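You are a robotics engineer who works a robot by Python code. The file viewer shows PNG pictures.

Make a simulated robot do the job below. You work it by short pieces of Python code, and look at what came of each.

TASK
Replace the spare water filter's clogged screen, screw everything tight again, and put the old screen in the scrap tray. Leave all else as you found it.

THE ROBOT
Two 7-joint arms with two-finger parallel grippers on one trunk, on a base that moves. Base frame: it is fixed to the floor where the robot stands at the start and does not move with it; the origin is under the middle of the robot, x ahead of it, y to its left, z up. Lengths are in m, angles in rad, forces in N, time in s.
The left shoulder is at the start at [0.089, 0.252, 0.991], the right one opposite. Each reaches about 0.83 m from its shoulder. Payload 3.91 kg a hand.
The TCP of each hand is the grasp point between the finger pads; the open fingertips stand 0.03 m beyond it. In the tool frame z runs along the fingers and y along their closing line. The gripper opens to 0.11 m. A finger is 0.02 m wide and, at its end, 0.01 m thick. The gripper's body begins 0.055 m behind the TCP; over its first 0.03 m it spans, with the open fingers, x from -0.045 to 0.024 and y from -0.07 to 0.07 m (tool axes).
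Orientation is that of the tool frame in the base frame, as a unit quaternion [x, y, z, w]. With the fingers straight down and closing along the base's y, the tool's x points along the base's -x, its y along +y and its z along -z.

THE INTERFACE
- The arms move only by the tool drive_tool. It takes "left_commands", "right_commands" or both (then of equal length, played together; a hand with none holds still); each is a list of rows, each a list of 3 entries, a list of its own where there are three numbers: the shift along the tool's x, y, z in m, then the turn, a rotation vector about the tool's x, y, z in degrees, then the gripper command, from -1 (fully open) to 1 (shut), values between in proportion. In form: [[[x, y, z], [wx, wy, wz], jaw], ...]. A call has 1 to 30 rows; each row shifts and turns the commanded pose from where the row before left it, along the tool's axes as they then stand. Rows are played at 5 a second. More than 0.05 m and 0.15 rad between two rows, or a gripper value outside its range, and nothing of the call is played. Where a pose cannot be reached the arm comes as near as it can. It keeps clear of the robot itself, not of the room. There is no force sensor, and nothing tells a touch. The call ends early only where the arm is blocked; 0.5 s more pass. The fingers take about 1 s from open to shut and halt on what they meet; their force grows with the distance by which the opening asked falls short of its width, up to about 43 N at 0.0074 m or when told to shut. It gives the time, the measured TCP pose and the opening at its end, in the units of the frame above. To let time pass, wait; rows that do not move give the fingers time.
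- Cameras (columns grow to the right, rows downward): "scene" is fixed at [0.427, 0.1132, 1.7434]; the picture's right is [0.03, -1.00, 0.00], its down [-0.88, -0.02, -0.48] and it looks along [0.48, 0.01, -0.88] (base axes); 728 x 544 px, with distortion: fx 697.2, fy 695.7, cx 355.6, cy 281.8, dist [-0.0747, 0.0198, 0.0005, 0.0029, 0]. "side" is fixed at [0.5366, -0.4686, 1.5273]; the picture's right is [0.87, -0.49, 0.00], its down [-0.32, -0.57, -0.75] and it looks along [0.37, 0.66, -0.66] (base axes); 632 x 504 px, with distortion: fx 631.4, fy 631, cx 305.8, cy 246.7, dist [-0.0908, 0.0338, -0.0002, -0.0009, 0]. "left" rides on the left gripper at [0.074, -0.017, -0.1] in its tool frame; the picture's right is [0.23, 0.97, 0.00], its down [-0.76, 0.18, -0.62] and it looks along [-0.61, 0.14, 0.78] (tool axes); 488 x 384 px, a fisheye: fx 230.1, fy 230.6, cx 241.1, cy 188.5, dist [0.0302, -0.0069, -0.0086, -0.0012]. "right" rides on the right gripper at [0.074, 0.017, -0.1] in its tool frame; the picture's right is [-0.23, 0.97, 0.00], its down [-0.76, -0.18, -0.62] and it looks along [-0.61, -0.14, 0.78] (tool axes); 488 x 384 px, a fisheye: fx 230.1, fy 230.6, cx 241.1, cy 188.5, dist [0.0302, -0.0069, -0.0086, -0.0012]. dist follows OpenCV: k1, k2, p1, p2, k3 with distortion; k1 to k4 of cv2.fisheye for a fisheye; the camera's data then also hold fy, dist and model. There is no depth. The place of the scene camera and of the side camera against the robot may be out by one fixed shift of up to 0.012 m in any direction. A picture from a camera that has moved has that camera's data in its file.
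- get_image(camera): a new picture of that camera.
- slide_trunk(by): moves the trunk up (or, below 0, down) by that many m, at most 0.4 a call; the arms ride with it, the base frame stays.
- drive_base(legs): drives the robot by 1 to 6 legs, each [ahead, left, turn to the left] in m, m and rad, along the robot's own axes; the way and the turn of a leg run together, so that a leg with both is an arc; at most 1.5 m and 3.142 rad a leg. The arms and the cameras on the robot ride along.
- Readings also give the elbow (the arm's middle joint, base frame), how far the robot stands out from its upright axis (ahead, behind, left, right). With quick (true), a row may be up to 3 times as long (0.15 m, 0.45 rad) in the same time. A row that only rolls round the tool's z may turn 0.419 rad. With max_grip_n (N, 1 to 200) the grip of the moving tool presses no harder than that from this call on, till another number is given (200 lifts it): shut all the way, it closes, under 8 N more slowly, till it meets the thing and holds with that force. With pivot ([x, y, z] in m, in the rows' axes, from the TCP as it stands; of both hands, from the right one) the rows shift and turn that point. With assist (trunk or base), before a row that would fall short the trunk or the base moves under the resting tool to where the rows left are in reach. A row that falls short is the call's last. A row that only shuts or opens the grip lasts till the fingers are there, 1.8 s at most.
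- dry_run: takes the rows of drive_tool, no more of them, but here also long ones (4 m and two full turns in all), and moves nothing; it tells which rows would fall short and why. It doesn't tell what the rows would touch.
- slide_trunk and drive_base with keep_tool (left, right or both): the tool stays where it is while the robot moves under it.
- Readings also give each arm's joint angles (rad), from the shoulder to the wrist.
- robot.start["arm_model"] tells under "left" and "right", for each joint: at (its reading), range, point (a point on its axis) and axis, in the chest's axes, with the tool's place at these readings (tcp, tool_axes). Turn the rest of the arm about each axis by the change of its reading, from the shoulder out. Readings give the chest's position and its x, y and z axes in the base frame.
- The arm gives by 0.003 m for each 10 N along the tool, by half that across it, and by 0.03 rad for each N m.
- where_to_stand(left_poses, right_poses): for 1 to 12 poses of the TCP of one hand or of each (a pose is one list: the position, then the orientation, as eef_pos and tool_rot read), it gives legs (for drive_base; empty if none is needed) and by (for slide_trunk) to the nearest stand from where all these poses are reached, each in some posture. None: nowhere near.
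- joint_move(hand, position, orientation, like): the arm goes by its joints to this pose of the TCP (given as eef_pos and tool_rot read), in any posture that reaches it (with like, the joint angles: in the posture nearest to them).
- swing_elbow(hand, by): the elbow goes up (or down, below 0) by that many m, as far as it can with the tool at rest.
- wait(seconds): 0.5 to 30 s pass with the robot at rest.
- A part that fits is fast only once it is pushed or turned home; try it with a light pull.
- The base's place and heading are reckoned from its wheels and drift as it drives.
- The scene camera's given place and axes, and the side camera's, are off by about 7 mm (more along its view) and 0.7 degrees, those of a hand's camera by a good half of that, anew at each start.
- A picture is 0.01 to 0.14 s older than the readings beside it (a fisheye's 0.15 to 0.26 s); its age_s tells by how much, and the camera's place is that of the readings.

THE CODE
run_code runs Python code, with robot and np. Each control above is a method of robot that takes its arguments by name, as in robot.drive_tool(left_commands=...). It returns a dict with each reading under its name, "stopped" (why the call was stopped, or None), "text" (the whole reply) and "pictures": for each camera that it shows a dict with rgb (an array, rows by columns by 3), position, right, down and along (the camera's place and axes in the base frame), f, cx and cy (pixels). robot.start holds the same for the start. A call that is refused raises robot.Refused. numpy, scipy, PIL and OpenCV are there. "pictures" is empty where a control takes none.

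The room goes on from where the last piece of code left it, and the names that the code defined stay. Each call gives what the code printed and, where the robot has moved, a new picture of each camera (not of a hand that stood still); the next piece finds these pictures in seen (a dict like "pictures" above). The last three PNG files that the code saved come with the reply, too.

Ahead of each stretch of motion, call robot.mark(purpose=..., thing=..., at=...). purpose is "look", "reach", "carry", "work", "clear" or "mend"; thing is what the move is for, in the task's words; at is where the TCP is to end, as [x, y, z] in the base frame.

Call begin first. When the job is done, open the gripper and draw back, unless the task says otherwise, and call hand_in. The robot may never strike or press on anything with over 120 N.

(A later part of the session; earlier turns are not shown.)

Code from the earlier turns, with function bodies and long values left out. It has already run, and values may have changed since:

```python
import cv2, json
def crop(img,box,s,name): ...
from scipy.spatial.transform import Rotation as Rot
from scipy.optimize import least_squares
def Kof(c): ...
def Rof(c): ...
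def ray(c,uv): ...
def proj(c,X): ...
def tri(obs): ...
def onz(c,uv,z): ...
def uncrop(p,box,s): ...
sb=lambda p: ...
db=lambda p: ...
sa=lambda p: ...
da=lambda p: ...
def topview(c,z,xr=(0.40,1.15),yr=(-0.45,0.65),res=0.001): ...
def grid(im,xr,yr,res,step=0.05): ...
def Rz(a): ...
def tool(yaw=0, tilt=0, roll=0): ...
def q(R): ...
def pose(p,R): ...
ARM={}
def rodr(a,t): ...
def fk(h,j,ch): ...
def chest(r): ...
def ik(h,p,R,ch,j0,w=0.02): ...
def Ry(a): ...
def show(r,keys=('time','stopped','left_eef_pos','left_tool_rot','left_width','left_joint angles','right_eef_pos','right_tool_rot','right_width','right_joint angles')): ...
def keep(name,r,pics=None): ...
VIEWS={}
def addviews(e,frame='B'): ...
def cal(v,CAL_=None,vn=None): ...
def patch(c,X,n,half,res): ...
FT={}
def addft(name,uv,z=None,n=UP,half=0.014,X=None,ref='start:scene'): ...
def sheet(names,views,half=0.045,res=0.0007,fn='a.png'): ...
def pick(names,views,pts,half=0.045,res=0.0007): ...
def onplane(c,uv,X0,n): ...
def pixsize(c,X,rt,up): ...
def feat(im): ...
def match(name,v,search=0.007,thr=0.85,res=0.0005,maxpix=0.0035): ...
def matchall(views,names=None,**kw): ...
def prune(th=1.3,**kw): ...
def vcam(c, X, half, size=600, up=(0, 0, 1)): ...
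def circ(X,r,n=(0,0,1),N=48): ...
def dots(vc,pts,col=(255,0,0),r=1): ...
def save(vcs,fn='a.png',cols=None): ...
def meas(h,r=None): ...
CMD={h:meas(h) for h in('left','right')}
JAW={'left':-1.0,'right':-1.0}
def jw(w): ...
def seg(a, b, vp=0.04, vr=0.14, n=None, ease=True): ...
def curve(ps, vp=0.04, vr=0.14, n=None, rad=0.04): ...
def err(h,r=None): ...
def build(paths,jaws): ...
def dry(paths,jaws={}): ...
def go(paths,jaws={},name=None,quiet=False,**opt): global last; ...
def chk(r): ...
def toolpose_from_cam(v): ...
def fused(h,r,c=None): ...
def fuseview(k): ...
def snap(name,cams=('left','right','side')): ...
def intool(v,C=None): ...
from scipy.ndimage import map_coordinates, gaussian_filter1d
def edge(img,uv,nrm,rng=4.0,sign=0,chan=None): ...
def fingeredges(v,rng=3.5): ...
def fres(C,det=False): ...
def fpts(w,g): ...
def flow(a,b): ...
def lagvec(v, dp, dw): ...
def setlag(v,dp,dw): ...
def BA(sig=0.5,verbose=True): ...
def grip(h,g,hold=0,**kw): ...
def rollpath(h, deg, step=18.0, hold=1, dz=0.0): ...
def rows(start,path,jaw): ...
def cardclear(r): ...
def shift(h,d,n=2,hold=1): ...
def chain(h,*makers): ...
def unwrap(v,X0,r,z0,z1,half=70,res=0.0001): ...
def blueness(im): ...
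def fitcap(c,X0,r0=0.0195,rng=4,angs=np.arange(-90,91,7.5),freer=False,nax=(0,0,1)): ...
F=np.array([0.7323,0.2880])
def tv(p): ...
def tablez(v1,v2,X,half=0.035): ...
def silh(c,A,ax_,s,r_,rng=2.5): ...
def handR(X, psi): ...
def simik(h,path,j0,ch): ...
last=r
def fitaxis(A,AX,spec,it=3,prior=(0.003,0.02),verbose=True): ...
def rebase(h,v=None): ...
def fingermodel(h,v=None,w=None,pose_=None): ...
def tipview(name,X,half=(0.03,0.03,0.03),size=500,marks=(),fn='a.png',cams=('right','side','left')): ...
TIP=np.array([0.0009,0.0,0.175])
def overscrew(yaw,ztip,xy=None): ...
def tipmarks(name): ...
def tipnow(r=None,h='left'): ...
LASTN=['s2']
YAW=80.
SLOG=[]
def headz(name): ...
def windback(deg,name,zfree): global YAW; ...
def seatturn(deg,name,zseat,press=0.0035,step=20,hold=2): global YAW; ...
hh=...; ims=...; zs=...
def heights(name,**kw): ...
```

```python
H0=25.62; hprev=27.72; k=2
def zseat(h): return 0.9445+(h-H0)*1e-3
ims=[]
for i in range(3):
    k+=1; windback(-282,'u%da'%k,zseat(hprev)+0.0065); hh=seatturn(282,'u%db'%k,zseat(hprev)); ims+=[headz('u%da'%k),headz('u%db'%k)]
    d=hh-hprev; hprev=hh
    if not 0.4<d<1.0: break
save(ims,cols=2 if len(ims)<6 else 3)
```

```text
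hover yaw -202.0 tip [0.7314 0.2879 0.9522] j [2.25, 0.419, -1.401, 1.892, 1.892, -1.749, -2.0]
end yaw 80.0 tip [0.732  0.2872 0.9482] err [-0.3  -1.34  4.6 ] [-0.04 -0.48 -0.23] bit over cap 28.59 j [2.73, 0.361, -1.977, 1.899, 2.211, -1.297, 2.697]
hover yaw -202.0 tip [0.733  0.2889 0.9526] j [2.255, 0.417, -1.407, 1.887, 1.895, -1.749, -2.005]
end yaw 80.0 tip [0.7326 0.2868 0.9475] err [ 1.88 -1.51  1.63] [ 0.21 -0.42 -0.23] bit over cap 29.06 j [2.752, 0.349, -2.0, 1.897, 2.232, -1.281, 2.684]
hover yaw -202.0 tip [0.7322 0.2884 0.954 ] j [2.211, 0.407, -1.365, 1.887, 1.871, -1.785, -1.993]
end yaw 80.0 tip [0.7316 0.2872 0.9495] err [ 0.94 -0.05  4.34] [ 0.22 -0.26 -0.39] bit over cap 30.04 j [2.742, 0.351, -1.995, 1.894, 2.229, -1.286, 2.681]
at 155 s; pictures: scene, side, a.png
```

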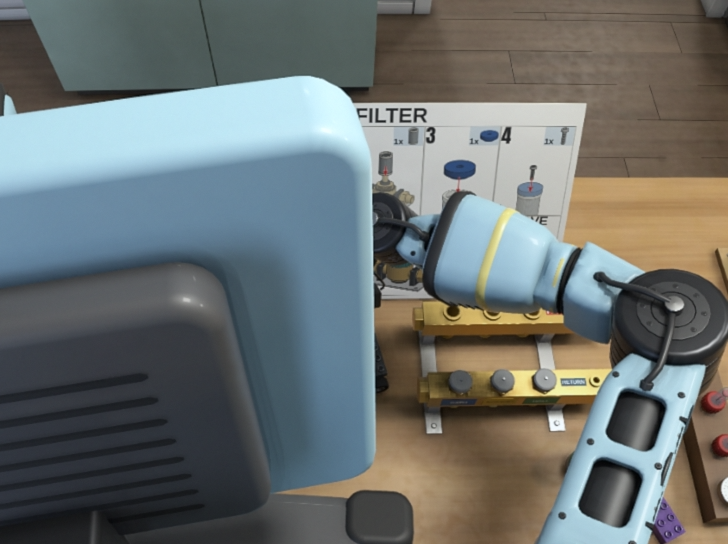

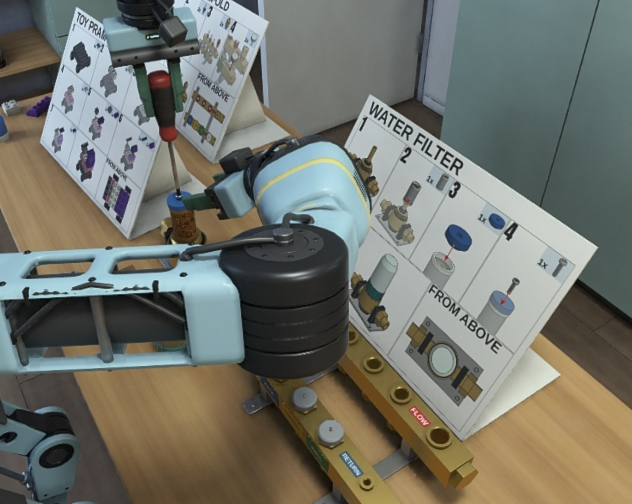

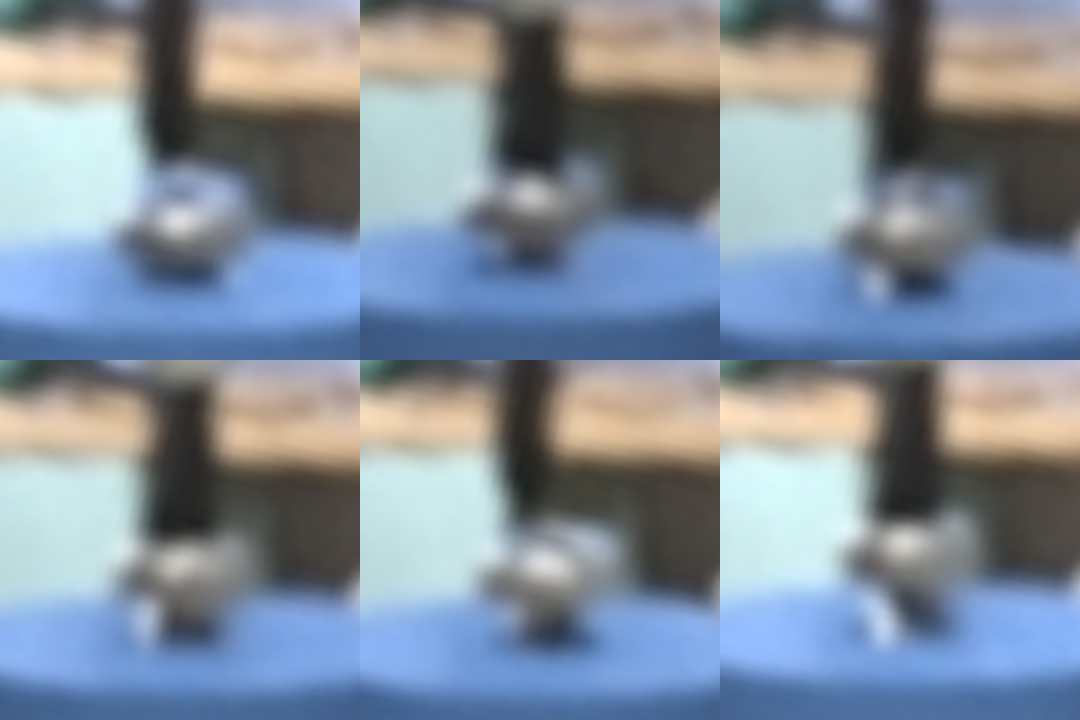

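```python
def headz(name): return vcam(cal(name+':right'),[*F,0.955],0.016,360)
k+=1; windback(-282,'u%da'%k,zseat(hprev)+0.0065); ims=[headz('u%db'%(k-1)),headz('u%da'%k)]
def gapcheck(name):
    # how high the head stands, from the specular spot on it
    vc=vcam(cal(name+':right'),[*F,0.953],0.03,600); return vc
save(ims)
```

```text
hover yaw -202.0 tip [0.7319 0.287  0.9554] j [2.189, 0.407, -1.354, 1.888, 1.857, -1.789, -1.991]
at 160 s; pictures: scene, left, side, a.png
```

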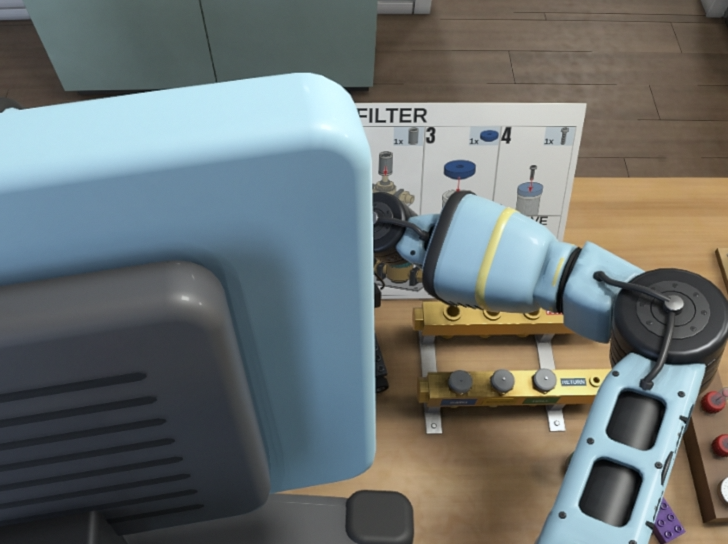

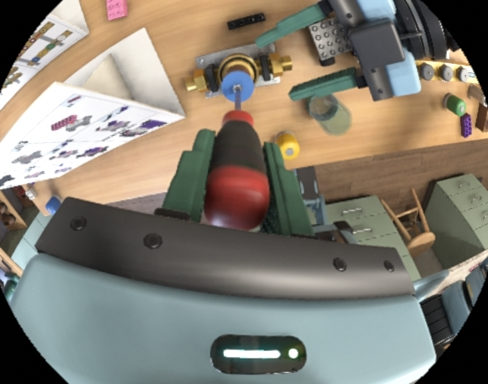

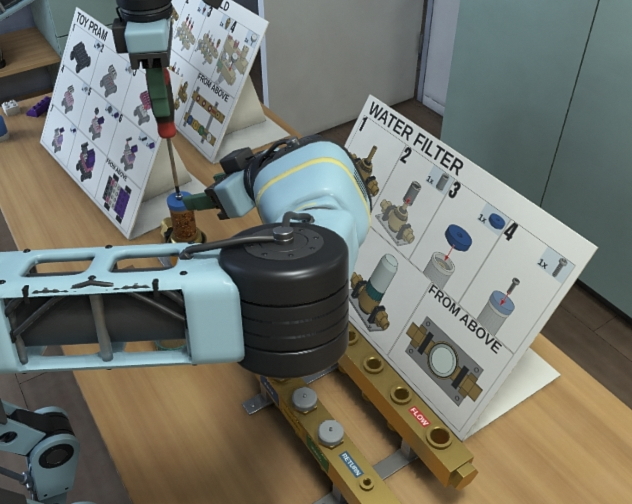

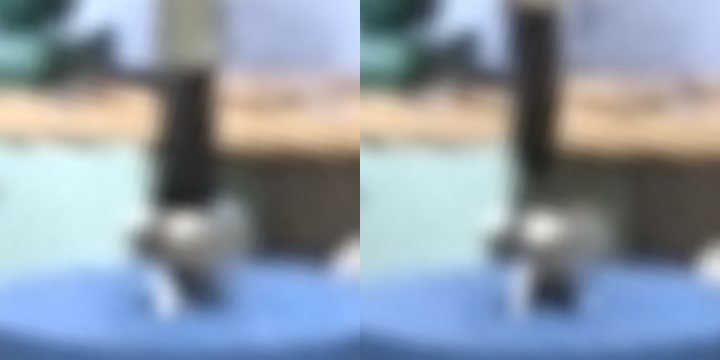

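```python
hh=seatturn(282,'u%db'%k,zseat(hprev)); d=hh-hprev; hprev=hh; print(d)
p,R=CMD['left']; t=tipnow()
r=go({'left':shift('left',[0,0,(zseat(hprev)+0.0065+TIP[2])-p[2]],n=2,hold=2)}); snap('u%dc'%k); print(tipnow())
save([headz('u%db'%k),headz('u%dc'%k)])
```

```text
end yaw 80.0 tip [0.7319 0.2862 0.95  ] err [ 1.08 -2.68  4.21] [ 0.06 -0.25 -0.39] bit over cap 30.27 j [2.744, 0.353, -1.995, 1.897, 2.227, -1.283, 2.686]
0.23000000000000043
t 166.1 left [0.7315, 0.2885, 1.1305] w 0.0287 err mm,deg [ 1.18 -0.58 -0.15] [ 0.07 -0.09 -0.39] j [2.749, 0.36, -1.984, 1.89, 2.238, -1.3, 2.679]
[0.7316 0.2874 0.9561]
at 166 s; pictures: scene, left, side, a.png
```

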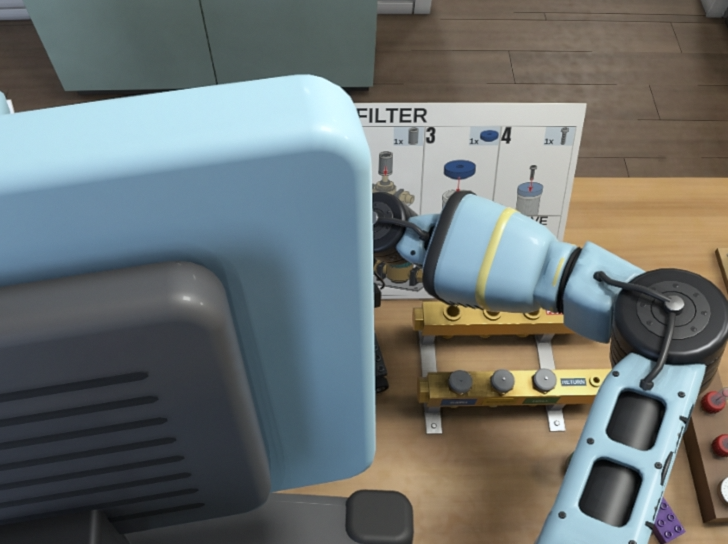

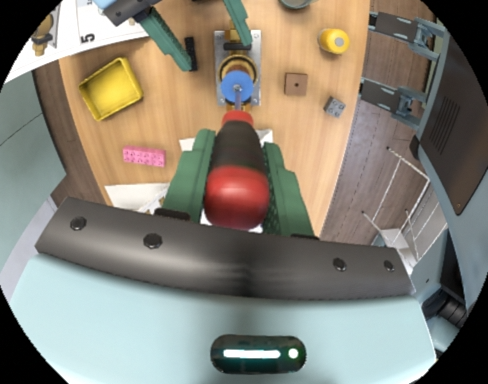

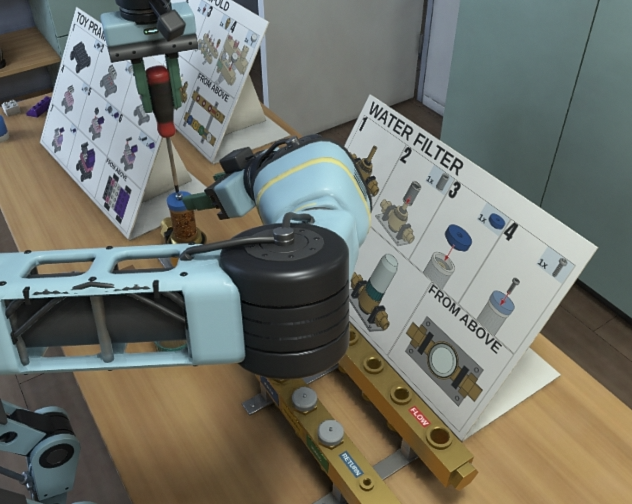

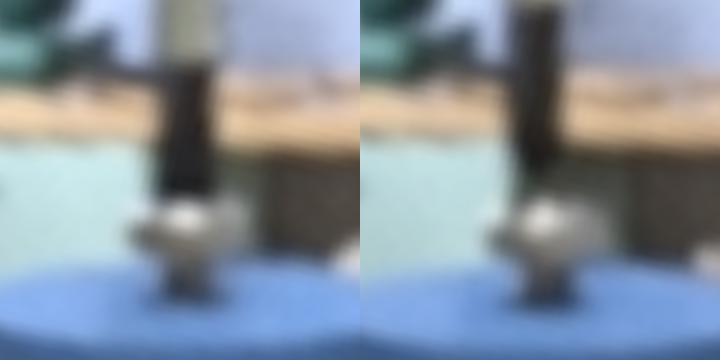

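```python
names=['s4','u1b','u2b','u3b','u4b','u5b','u6b','u6c']
def aligned(name,ref='s4',half=0.016,zc=0.953,size=320):
    # view with the camera's small wobble taken out, by the cap and the screen under it
    a=cal(ref+':right'); b=dict(a,rgb=VIEWS[name+':right']['c']['rgb']); X=[*F,0.925]
    va,vb=vcam(a,X,0.026,260),vcam(b,X,0.026,260); w=np.eye(2,3,dtype=np.float32); m=np.zeros((260,260),np.uint8); m[35:250,20:240]=255
    fa,fb=[cv2.GaussianBlur(blueness(v['rgb']).astype(np.float32),(0,0),1.5) for v in(va,vb)]
    _,w=cv2.findTransformECC(fa,fb,w,cv2.MOTION_TRANSLATION,(3,100,1e-6),m,1); s=0.0002
    off=va['right']*w[0,2]*s+va['down']*w[1,2]*s
    return vcam(b,np.array([*F,zc])+off,half,size)
ims=[aligned(n_) for n_ in names]
for n_,v in zip(names,ims):
    g=cv2.GaussianBlur(v['rgb'].astype(np.float32),(0,0),4); gg=g.mean(2); sub_=gg[160:260,135:170]; i,j=np.unravel_index(sub_.argmax(),sub_.shape)
    w=np.clip(sub_-0.8*sub_.max(),0,None); w[:max(0,i-14)]=0; w[i+14:]=0; y=(w.sum(1)@np.arange(100))/w.sum()+160
    print(n_,'highlight z',round(-(y-159.5)*0.1,2))
    for yy in range(0,320,20): cv2.line(v['rgb'],(90,yy),(100,yy),(255,0,0),1)
    cv2.putText(v['rgb'],n_,(4,14),0,0.5,(255,0,0),1)
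save(ims,cols=4)
```

```text
s4 highlight z -6.72
u1b highlight z -5.94
u2b highlight z -5.1
u3b highlight z -4.33
u4b highlight z -3.83
u5b highlight z -9.11
u6b highlight z -2.36
u6c highlight z -2.17
at 166 s; pictures: a.png
```

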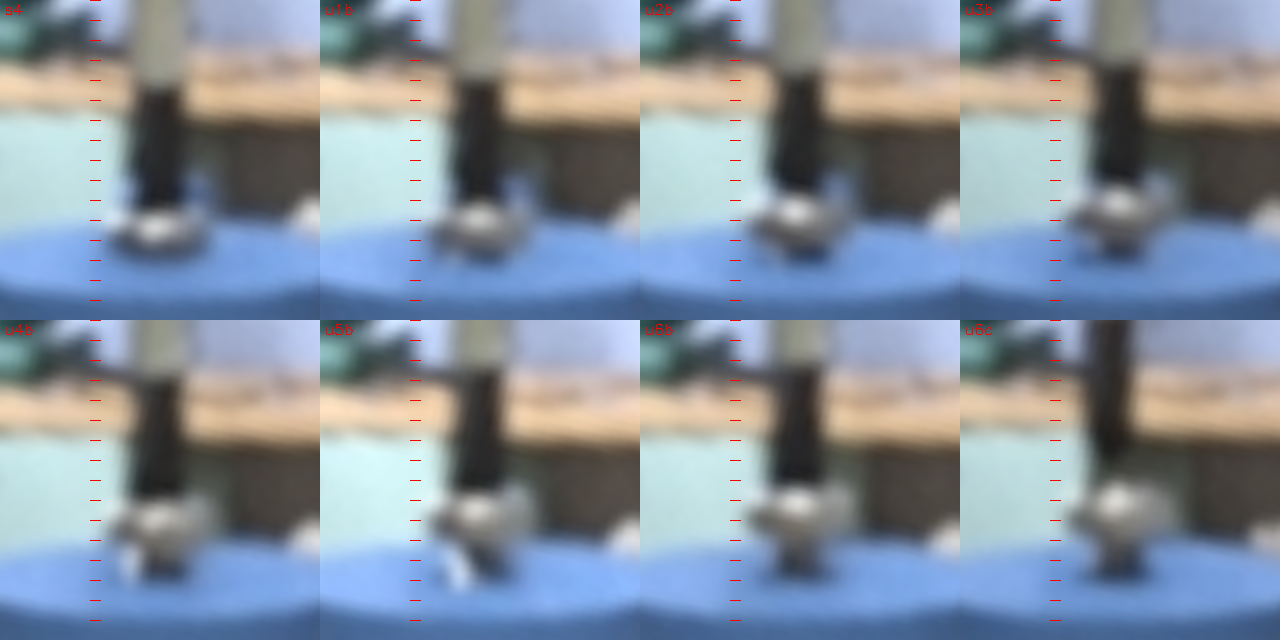

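```python
def hl(name,pred):
    v=aligned(name,zc=0.953+pred*1e-3); gg=cv2.GaussianBlur(v['rgb'].astype(np.float32),(0,0),4).mean(2); sub_=gg[135:185,142:170]; i,j=np.unravel_index(sub_.argmax(),sub_.shape)
    w=np.clip(sub_-0.8*sub_.max(),0,None); w[:max(0,i-14)]=0; w[i+14:]=0; y=(w.sum(1)@np.arange(50))/w.sum()+135
    return round(float(pred-(y-159.5)*0.1),2)
print([hl(n_,p_) for n_,p_ in zip(names,[-6.7,-6,-5.2,-4.5,-3.7,-3,-2.3,-2.3])])
rise=5.05; hlp=hl('u6b',-2.3); ims=[aligned('u6b',zc=0.957)]
def zseat(r_): return 0.9445+r_*1e-3
for i in range(3):
    k+=1
    if i==0:
        r=go({'left':rollpath('left',-282,22,hold=1)},quiet=True); YAW-=282; snap('u%da'%k); print('hover',tipnow())
    else: windback(-282,'u%da'%k,zseat(rise)+0.0065)
    ha=hl('u%da'%k,hlp); ims.append(aligned('u%da'%k,zc=0.957))
    if abs(ha-hlp)>1.0: print('head moved at hover',ha,hlp); break
    hh=seatturn(282,'u%db'%k,zseat(rise)); h2=hl('u%db'%k,hlp+0.5); d=h2-hlp; print('highlight',h2,'rise',d); ims.append(aligned('u%db'%k,zc=0.957)); hlp=h2; rise+=d
    if not 0.4<d<1.1: break
save(ims,cols=4)
```

```text
[-6.83, -6.03, -5.2, -4.39, -3.88, -3.04, -2.39, -2.2]
hover [0.7317 0.2887 0.9553]
end yaw 80.0 tip [0.7325 0.2871 0.9503] err [ 1.92 -1.18  3.66] [ 0.32 -0.03 -0.55] bit over cap 30.46 j [2.735, 0.354, -1.979, 1.888, 2.224, -1.302, 2.686]
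highlight -2.51 rise -0.11999999999999966
at 175 s; pictures: scene, left, side, a.png
```

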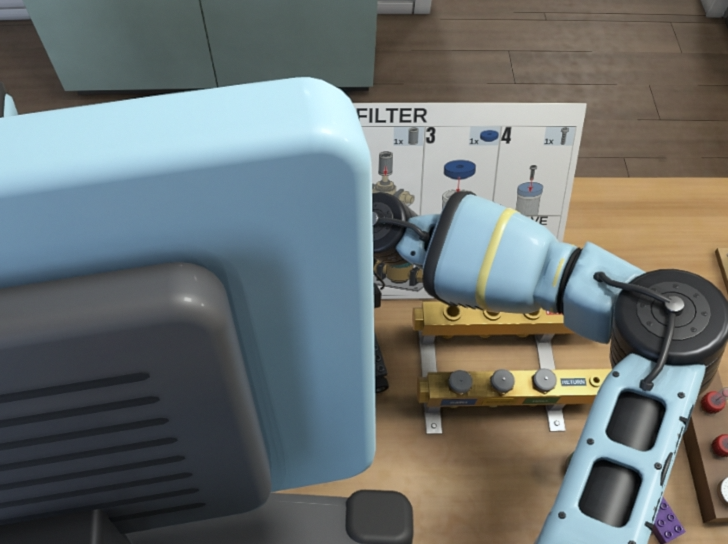

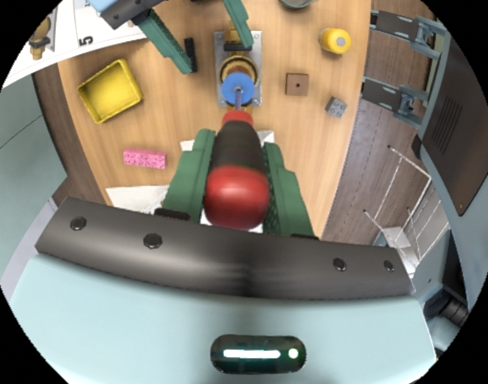

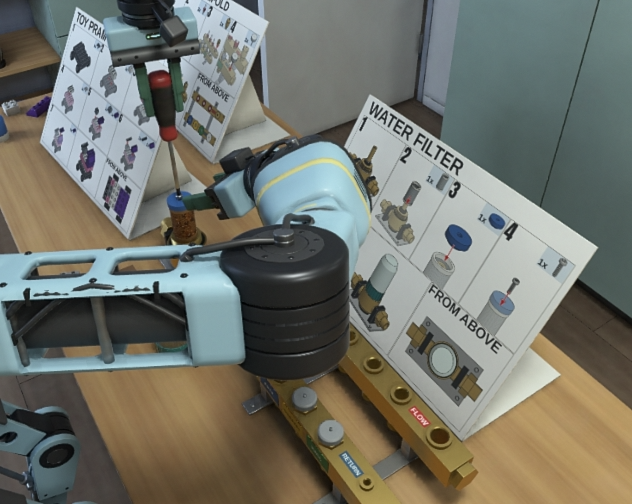

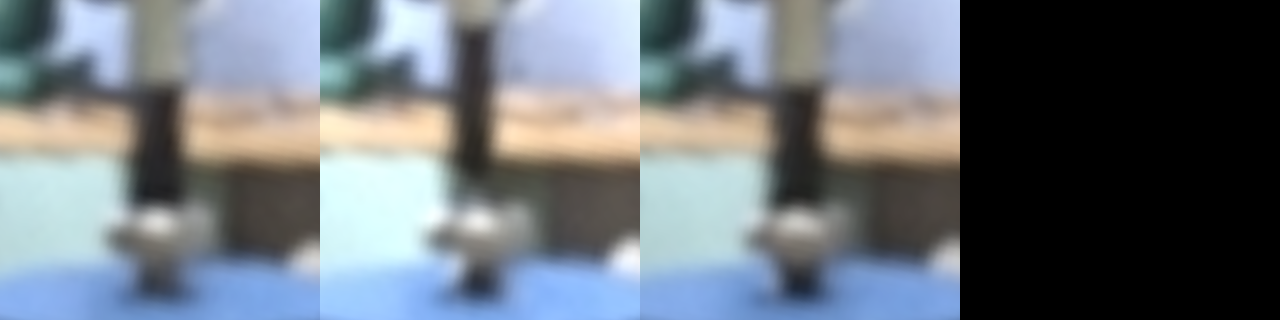

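```python
p,R=CMD['left']; t=tipnow()
tg=(np.array([p[0]+0.001,p[1]-0.0005,0.968+TIP[2]]),R)
robot.mark(purpose='work',thing='screw',at=tg[0].tolist())
r=go({'left':seg(CMD['left'],tg,n=5)+[tg]*2}); snap('u8'); print(tipnow())
save([vcam(cal('u8:right'),[*F,0.96],0.028,700),vcam(cal('u8:side'),[*F,0.96],0.028,700)])
```

```text
t 176.5 left [0.7317, 0.2863, 1.1435] w 0.0287 err mm,deg [-0.18 -1.58  0.5 ] [ 0.26  0.22 -0.46] j [2.751, 0.36, -1.955, 1.861, 2.251, -1.347, 2.669]
[0.7311 0.2867 0.9684]
at 177 s; pictures: scene, left, side, a.png
```

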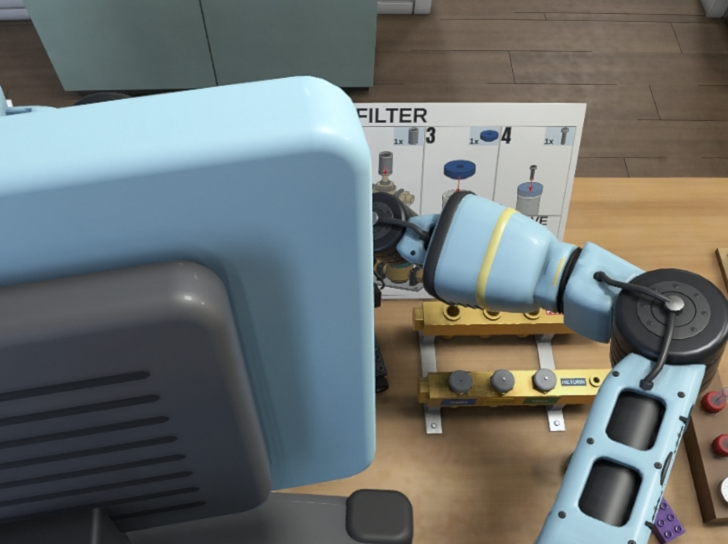

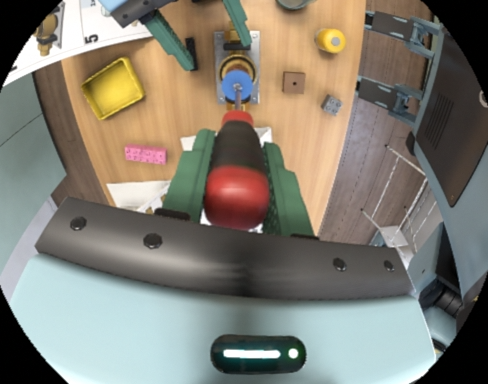

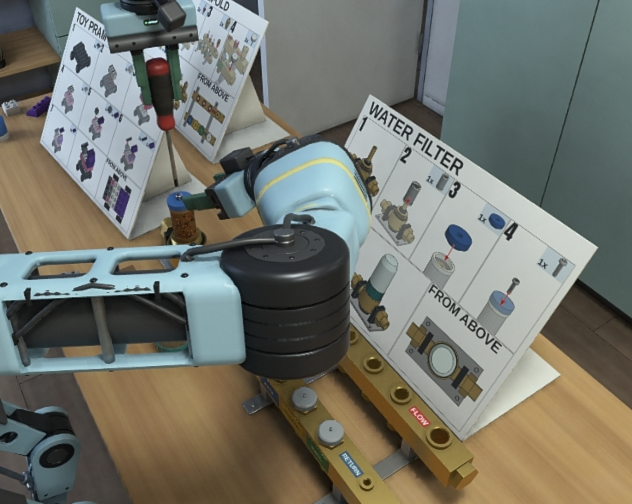

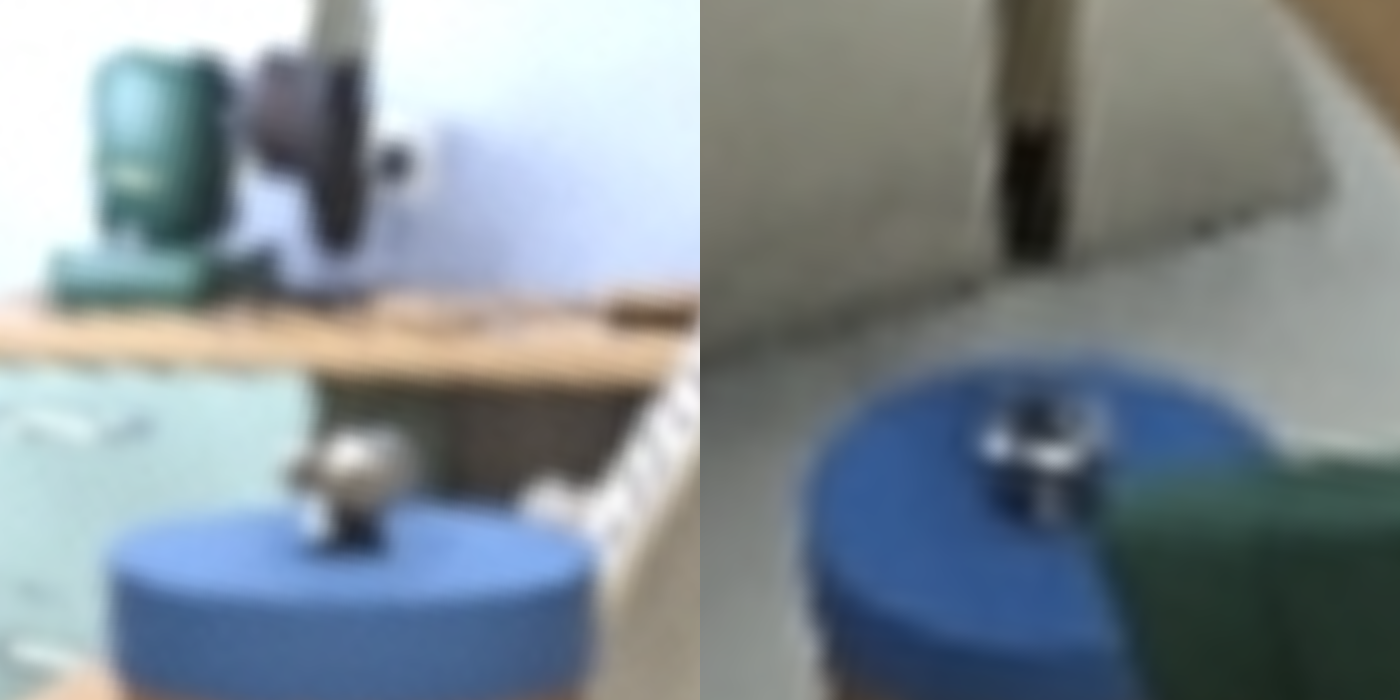

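```python
LP=(np.array([0.675,0.53,1.16]),tool(80)); YR=120
def Rv(yaw=None): return tool(YR if yaw is None else yaw)
ch=chest(last); BLK=FT['block']['X'].copy(); print(BLK)
print(ik('left',*LP,ch,last['left_joint angles'],w=0.01)); j=last['right_joint angles']
for nm,p in(('over',[*F,1.02]),('cap',[*F,0.964]),('blk hi',[*BLK[:2],1.0]),('blk',[*BLK[:2],0.848]),('old',[*F,0.94]),('old hi',[*F,1.02]),('spot',[0.655,0.232,0.865]),('spot2',[0.85,0.30,0.865]),('new',[0.689,-0.311,0.865])):
    jj,e1,e2=ik('right',np.array(p),Rv(),ch,j,w=0.01); j=jj; print(nm,jj.round(2),round(e1,4),fk('right',jj,ch)[2][3].round(3))
rebase('right','u8:right'); rebase('left','u8:left')
pL=curve([CMD['left'],(CMD['left'][0]+[0,0,0.015],tool(80)),LP],vp=0.045)
pR=curve([CMD['right'],(np.array([0.745,0.262,1.012]),tool(118,28)),(np.array([*F,1.005]),Rv())]); pR=[CMD['right']]*3+pR
_=dry({'left':pL,'right':pR},{'right':jw(0.06)})
```

```text
[0.6264 0.3067 0.816 ]
(array([ 2.9317,  1.1405, -2.0275,  2.195 ,  2.1148, -1.7029,  2.4021]), np.float64(4.434941604184173e-06), np.float64(6.394269420376831e-06))
over [ 2.7  -0.12 -2.2   1.69 -0.76  0.95  2.34] 0.0 [0.641 0.041 1.371]
cap [ 2.62 -0.18 -2.27  1.7  -0.82  0.83  2.38] 0.0 [0.654 0.059 1.345]
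blk hi [ 2.83 -0.23 -2.11  1.94 -0.76  0.76  2.61] 0.0 [0.605 0.078 1.397]
blk [ 2.42 -0.37 -2.3   1.86 -1.28  0.64  2.97] 0.0 [0.665 0.117 1.279]
old [ 2.45 -0.11 -2.17  1.69 -1.08  0.94  2.53] 0.0 [0.684 0.036 1.301]
old hi [ 2.56 -0.04 -2.05  1.69 -0.97  1.08  2.47] 0.0 [0.667 0.015 1.339]
spot [ 2.39 -0.08 -2.3   2.03 -1.46  0.73  2.94] 0.0 [0.693 0.026 1.282]
spot2 [ 2.07 -0.17 -2.14  1.08 -1.19  1.11  2.18] 0.0 [0.706 0.058 1.182]
new [ 2.12  1.59 -2.05  1.84 -1.67  1.24  1.31] 0.0 [ 0.402 -0.356  1.158]
12 rows: every row is in reach
at 177 s; pictures: scene, side
```

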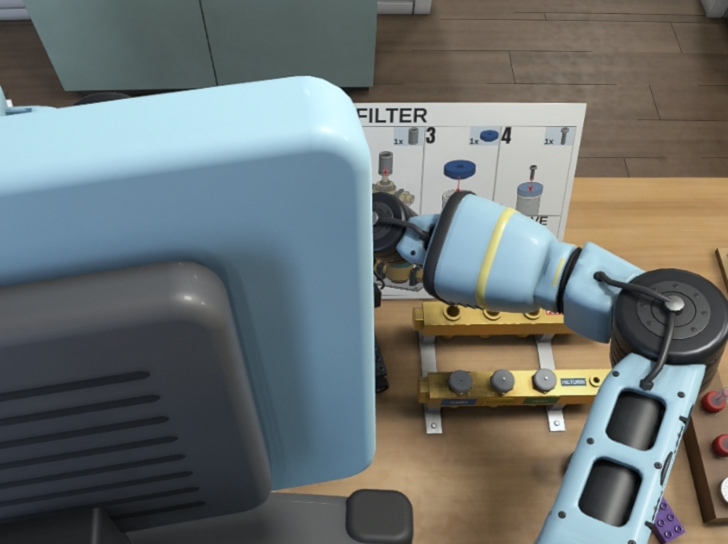

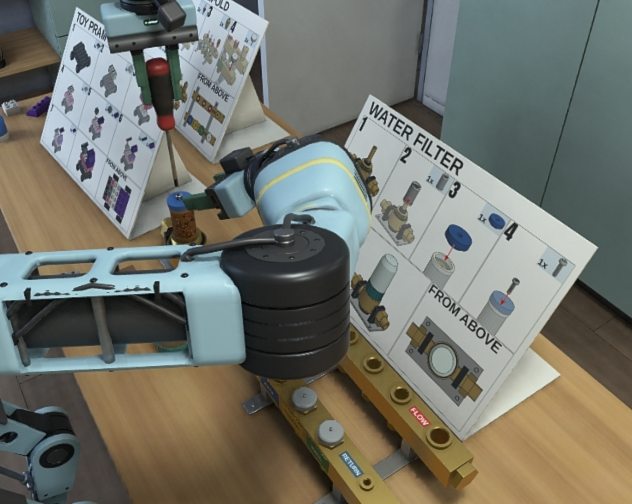

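```python
YR=160; LP=(np.array([0.688,0.52,1.155]),tool(80)); CS=np.array([0.858,0.325]); OS=np.array([0.69,0.04]); NS=FT['new']['X'][:2].copy()
pL=curve([CMD['left'],(CMD['left'][0]+[0,0,0.015],tool(80)),LP],vp=0.045)
pR=curve([CMD['right'],(np.array([0.748,0.258,1.015]),tool(118,30,-20)),(np.array([*F,1.0]),Rv())]); pR=[CMD['right']]*2+pR
print(np.array([p[0] for p in pR])[::2])
_=dry({'left':pL,'right':pR},{'right':jw(0.06)})
seq=[(np.array([0.748,0.258,1.015]),tool(118,30,-20))]+[(np.array(p),Rv()) for p in([*F,1.0],[*F,0.964],[*F,1.0],[*CS,0.99],[*CS,0.835],[*CS,1.0],[*F,1.0],[*F,0.94],[*F,1.02],[*OS,1.0],[*OS,0.865],[*OS,0.97],[*NS,0.97],[*NS,0.865])]
_=dry({'left':[LP],'right':seq},{'right':jw(0.05)})
j=last['right_joint angles']
for p,R in seq:
    m=ARM['right']
    def f(x):
        pp,RR,pts,_=fk('right',x,ch); return np.r_[(pp-p)*10,Rot.from_matrix(R.T@RR).as_rotvec()*3,(x-j)*0.003,(pts[3][2]-1.18)*0.1]
    j=least_squares(f,np.clip(j,m['rng'][:,0]+0.04,m['rng'][:,1]-0.04),bounds=(m['rng'][:,0]+0.03,m['rng'][:,1]-0.03)).x; print(p.round(3),j.round(2),fk('right',j,ch)[2][3].round(3))
```

```text
[[0.7666 0.2193 0.9924]
 [0.764  0.2247 0.9956]
 [0.7575 0.2382 1.0035]
 [0.75   0.2537 1.012 ]
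 [0.7431 0.2673 1.0104]
 [0.7371 0.2788 1.0046]
 [0.7323 0.288  1.    ]]
13 rows: every row is in reach
15 rows: every row is in reach
[0.748 0.258 1.015] [ 2.03  0.38 -1.6   1.76 -1.17  1.16  2.02] [ 0.701 -0.121  1.185]
[0.732 0.288 1.   ] [ 2.02  0.08 -1.55  1.7  -1.53  1.59  1.96] [ 0.716 -0.02   1.183]
[0.732 0.288 0.964] [ 2.02  0.07 -1.65  1.7  -1.54  1.49  1.96] [ 0.716 -0.019  1.179]
[0.732 0.288 1.   ] [ 2.01  0.08 -1.54  1.7  -1.53  1.6   1.96] [ 0.716 -0.02   1.181]
[0.858 0.325 0.99 ] [ 2.02 -0.15 -1.59  1.01 -1.53  1.57  1.5 ] [0.707 0.056 1.18 ]
[0.858 0.325 0.835] [ 2.03 -0.33 -2.32  0.86 -0.98  1.05  1.36] [0.691 0.105 1.163]
[0.858 0.325 1.   ] [ 2.05 -0.15 -1.61  1.   -1.49  1.57  1.5 ] [0.706 0.056 1.189]
[0.732 0.288 1.   ] [ 2.01  0.08 -1.54  1.7  -1.54  1.6   1.96] [ 0.716 -0.02   1.181]
[0.732 0.288 0.94 ] [ 2.03  0.06 -1.73  1.69 -1.55  1.41  1.97] [ 0.716 -0.016  1.179]
[0.732 0.288 1.02 ] [ 2.01  0.07 -1.48  1.69 -1.53  1.66  1.96] [ 0.716 -0.019  1.182]
[0.69 0.04 1.  ] [ 2.02  0.87 -1.54  2.31 -1.51  1.6   1.78] [ 0.618 -0.26   1.179]
[0.69  0.04  0.865] [ 2.07  0.78 -2.07  2.24 -1.81  1.19  1.84] [ 0.637 -0.239  1.176]
[0.69 0.04 0.97] [ 2.05  0.87 -1.68  2.31 -1.57  1.5   1.78] [ 0.618 -0.259  1.183]
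[ 0.689 -0.311  0.97 ] [ 1.91  1.65 -1.53  1.9  -1.58  1.54  0.6 ] [ 0.384 -0.357  1.17 ]
[ 0.689 -0.311  0.865] [ 1.7   1.59 -1.64  1.84 -1.66  1.23  0.61] [ 0.403 -0.356  1.16 ]
at 177 s; pictures: scene, side
```

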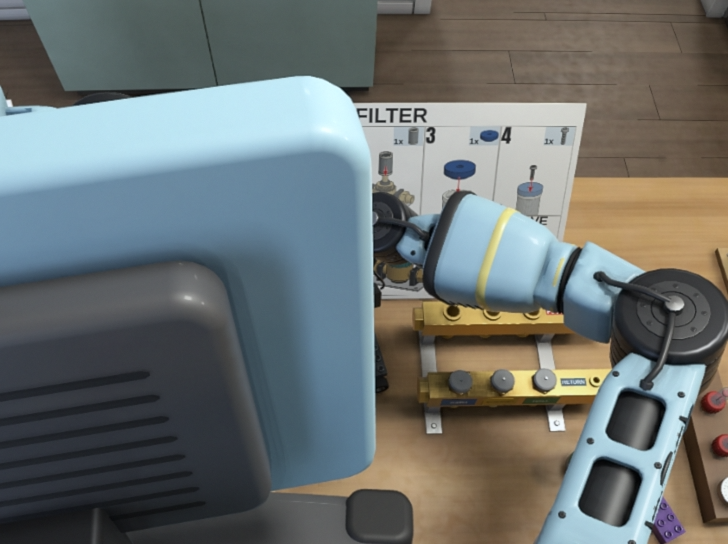

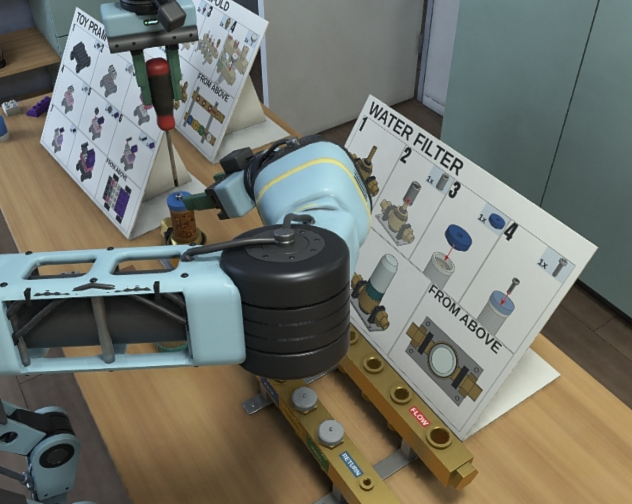

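```python
robot.mark(purpose='reach',thing='blue cap',at=[*F.tolist(),1.0])
r=go({'left':pL,'right':pR+[pR[-1]]*2},{'right':jw(0.06)}); snap('c1'); print(r['right_elbow'],r['left_elbow'])
def capin(v,z,show=True,r0=0.02,xy=None,rng=5):
    c=cal(v); X,r_,e=fitcap(c,np.array([*(F if xy is None else xy),z]),r0=r0,freer=True,rng=rng); p,R=VIEWS[v]['tool']; print(v,'cap',X.round(4),'r',round(r_,5),'fit',round(e,2),'in tool',(R.T@(X-p)*1e3).round(1)); return X
X=capin('c1:right',0.9445)
vc=vcam(cal('c1:right'),[*F,0.9445],0.03,700); dots(vc,circ([*F,0.9445],0.02),(255,255,0)); save([vc])
```

```text
t 179.7 left [0.6899, 0.5202, 1.1554] w 0.0287 err mm,deg [1.9 0.2 0.4] [ 0.01  0.16 -0.71] j [2.688, 1.122, -1.782, 2.164, 2.063, -1.758, 2.445]
t 179.7 right [0.73, 0.2873, 1.0001] w 0.06 err mm,deg [-2.3 -0.7  0.1] [-0.11  0.02 -0.04] j [2.56, -0.068, -2.105, 1.7, -0.969, 1.019, 1.775]
[0.6646, 0.0244, 1.3377] [0.5199, 0.7651, 1.2749]
c1:right cap [0.7325 0.2868 0.9445] r 0.02063 fit 0.12 in tool [ 2.4 -0.  56. ]
at 180 s; pictures: scene, right, left, side, a.png
```

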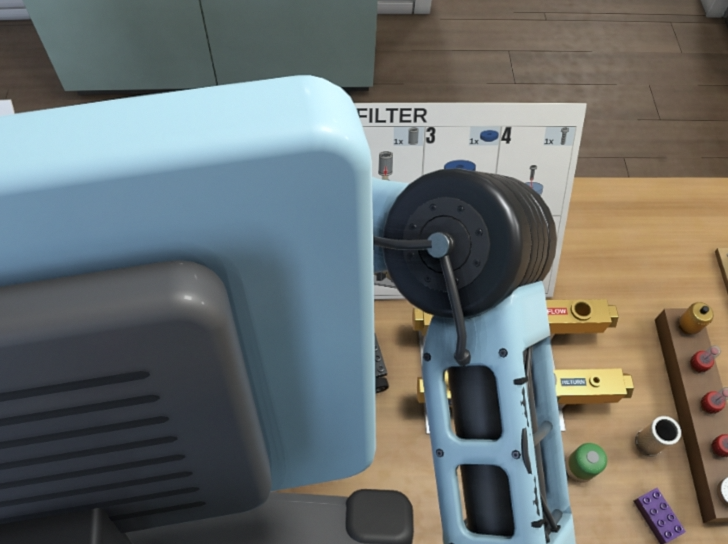

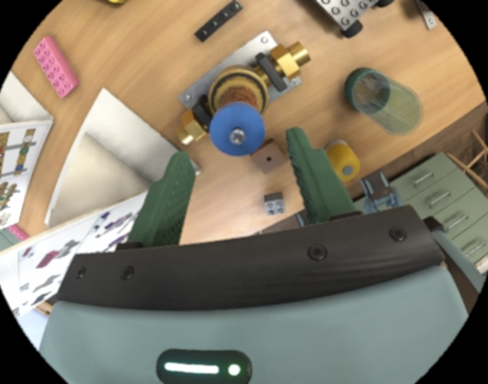

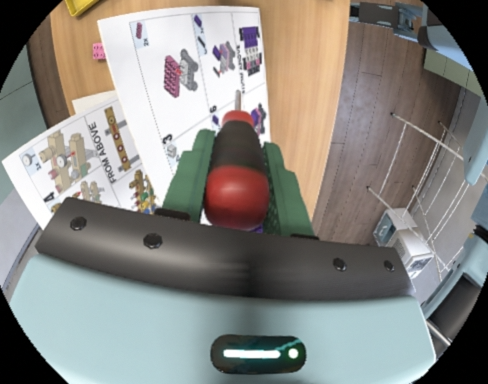

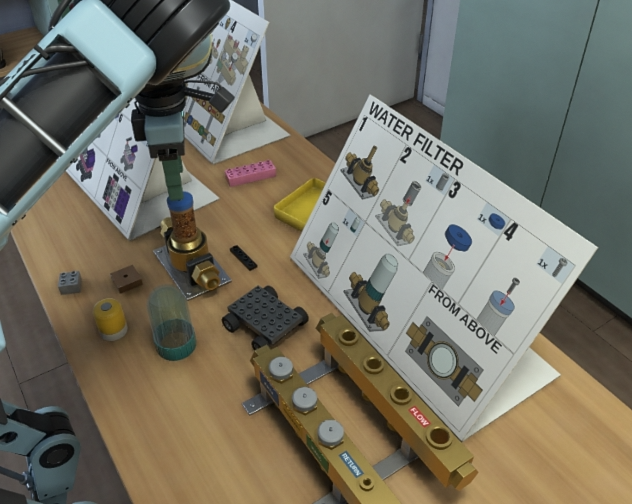

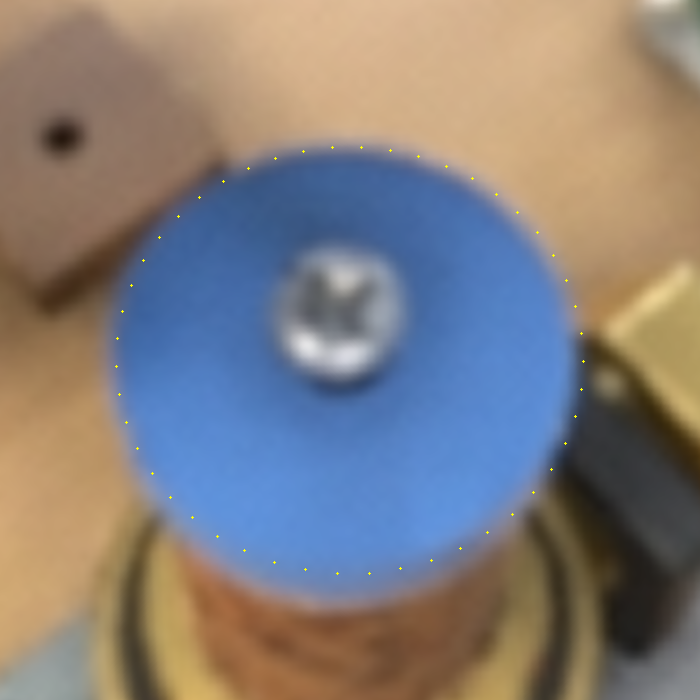

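```python
def moveto(h,p,R=None,v=None,hold=2,jaw=None,vp=0.02,**kw):
    rebase(h,v); T=(np.array(p,float),CMD[h][1] if R is None else R); path=seg(CMD[h],T,vp=vp)
    return go({h:path+[path[-1]]*hold},{} if jaw is None else {h:jaw},**kw)
robot.mark(purpose='reach',thing='blue cap',at=[*F.tolist(),0.964])
r=moveto('right',[0.7323,0.2876,0.964],v='c1:right',jaw=jw(0.054),vp=0.012); snap('c2',('right','side'))
X=capin('c2:right',0.9445)
vc=vcam(cal('c2:right'),[*F,0.9445],0.04,700); dots(vc,circ([*F,0.9445],0.02),(255,255,0))
v2=vcam(cal('c2:side'),[*F,0.9445],0.04,700); dots(v2,circ([*F,0.9445],0.02),(255,0,0)); dots(v2,fingermodel('right','c2:right'),(255,255,0)); save([vc,v2])
```

```text
t 181.0 right [0.7325, 0.2884, 0.9616] w 0.0542 err mm,deg [ 0.2  0.8 -2.4] [-0.11  0.02 -0.04] j [2.503, -0.099, -2.159, 1.695, -1.021, 0.953, 1.799]
c2:right cap [0.7323 0.2882 0.9445] r 0.01956 fit 0.08 in tool [-0.1  0.1 18.1]
at 181 s; pictures: scene, right, side, a.png
```

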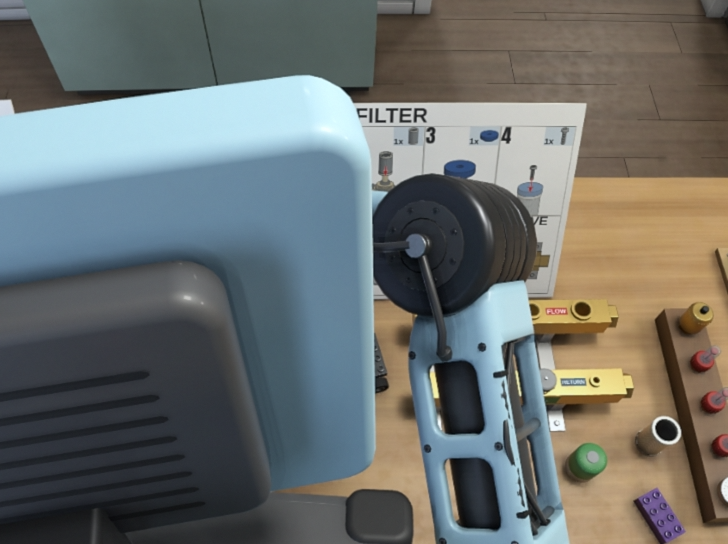

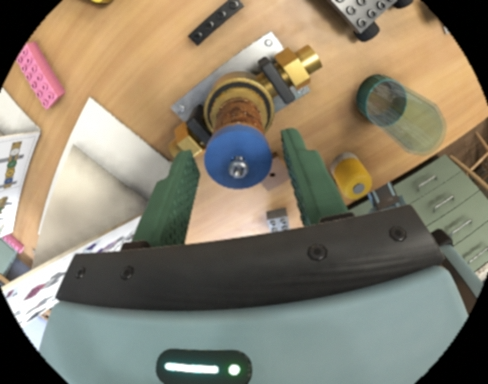

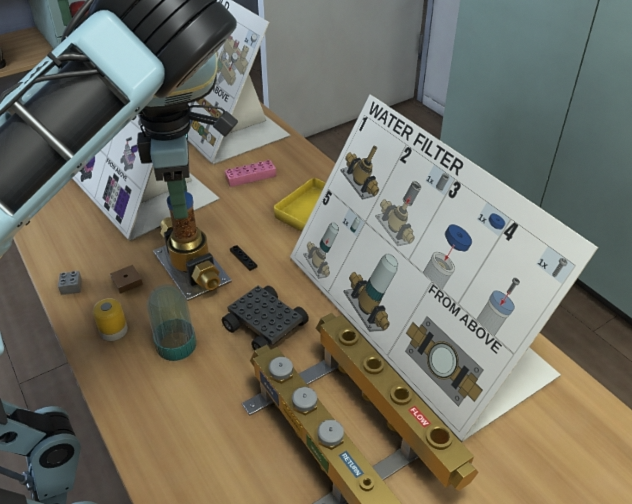

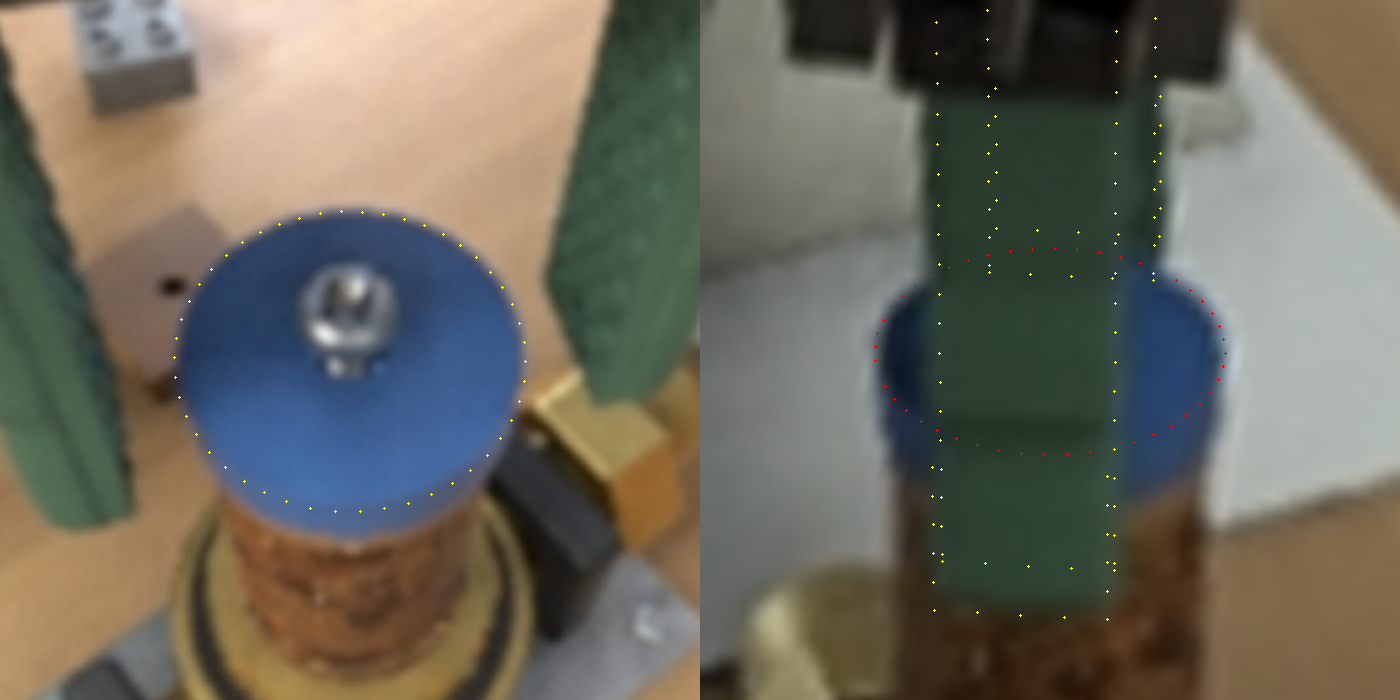

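```python
p,R=CMD['right']; T=(p+[0,0,0.0015],R)
r=go({'right':[T,T]},{'right':[JAW['right'],1.0]},max_grip_n=25); snap('c3',('right','side')); CAPG=VIEWS['c3:right']['tool']; print(CAPG[0]); capin('c3:right',0.9445)
robot.mark(purpose='carry',thing='blue cap',at=[*F.tolist(),0.972])
r=go({'right':shift('right',[0,0,0.008],n=3,hold=2)}); snap('c4',('right','side')); print(VIEWS['c4:right']['tool'][0])
save([vcam(cal(v),[*F,0.94],0.04,500) for v in('c3:right','c3:side','c4:right','c4:side')],cols=2)
```

```text
t 182.1 right [0.7325, 0.2887, 0.9644] w 0.0382 err mm,deg [ 0.2  1.1 -1.1] [-0.11  0.02 -0.04] j [2.505, -0.098, -2.155, 1.695, -1.018, 0.956, 1.798]
[0.7323 0.2886 0.9648]
c3:right cap [0.7324 0.2884 0.9445] r 0.01993 fit 0.14 in tool [ 0.1  0.1 20.3]
t 183.2 right [0.7326, 0.2879, 0.9722] w 0.0382 err mm,deg [ 0.3  0.3 -1.3] [-0.    0.   -0.04] j [2.517, -0.093, -2.143, 1.698, -1.009, 0.97, 1.794]
[0.7319 0.2884 0.9725]
at 183 s; pictures: scene, right, side, a.png
```

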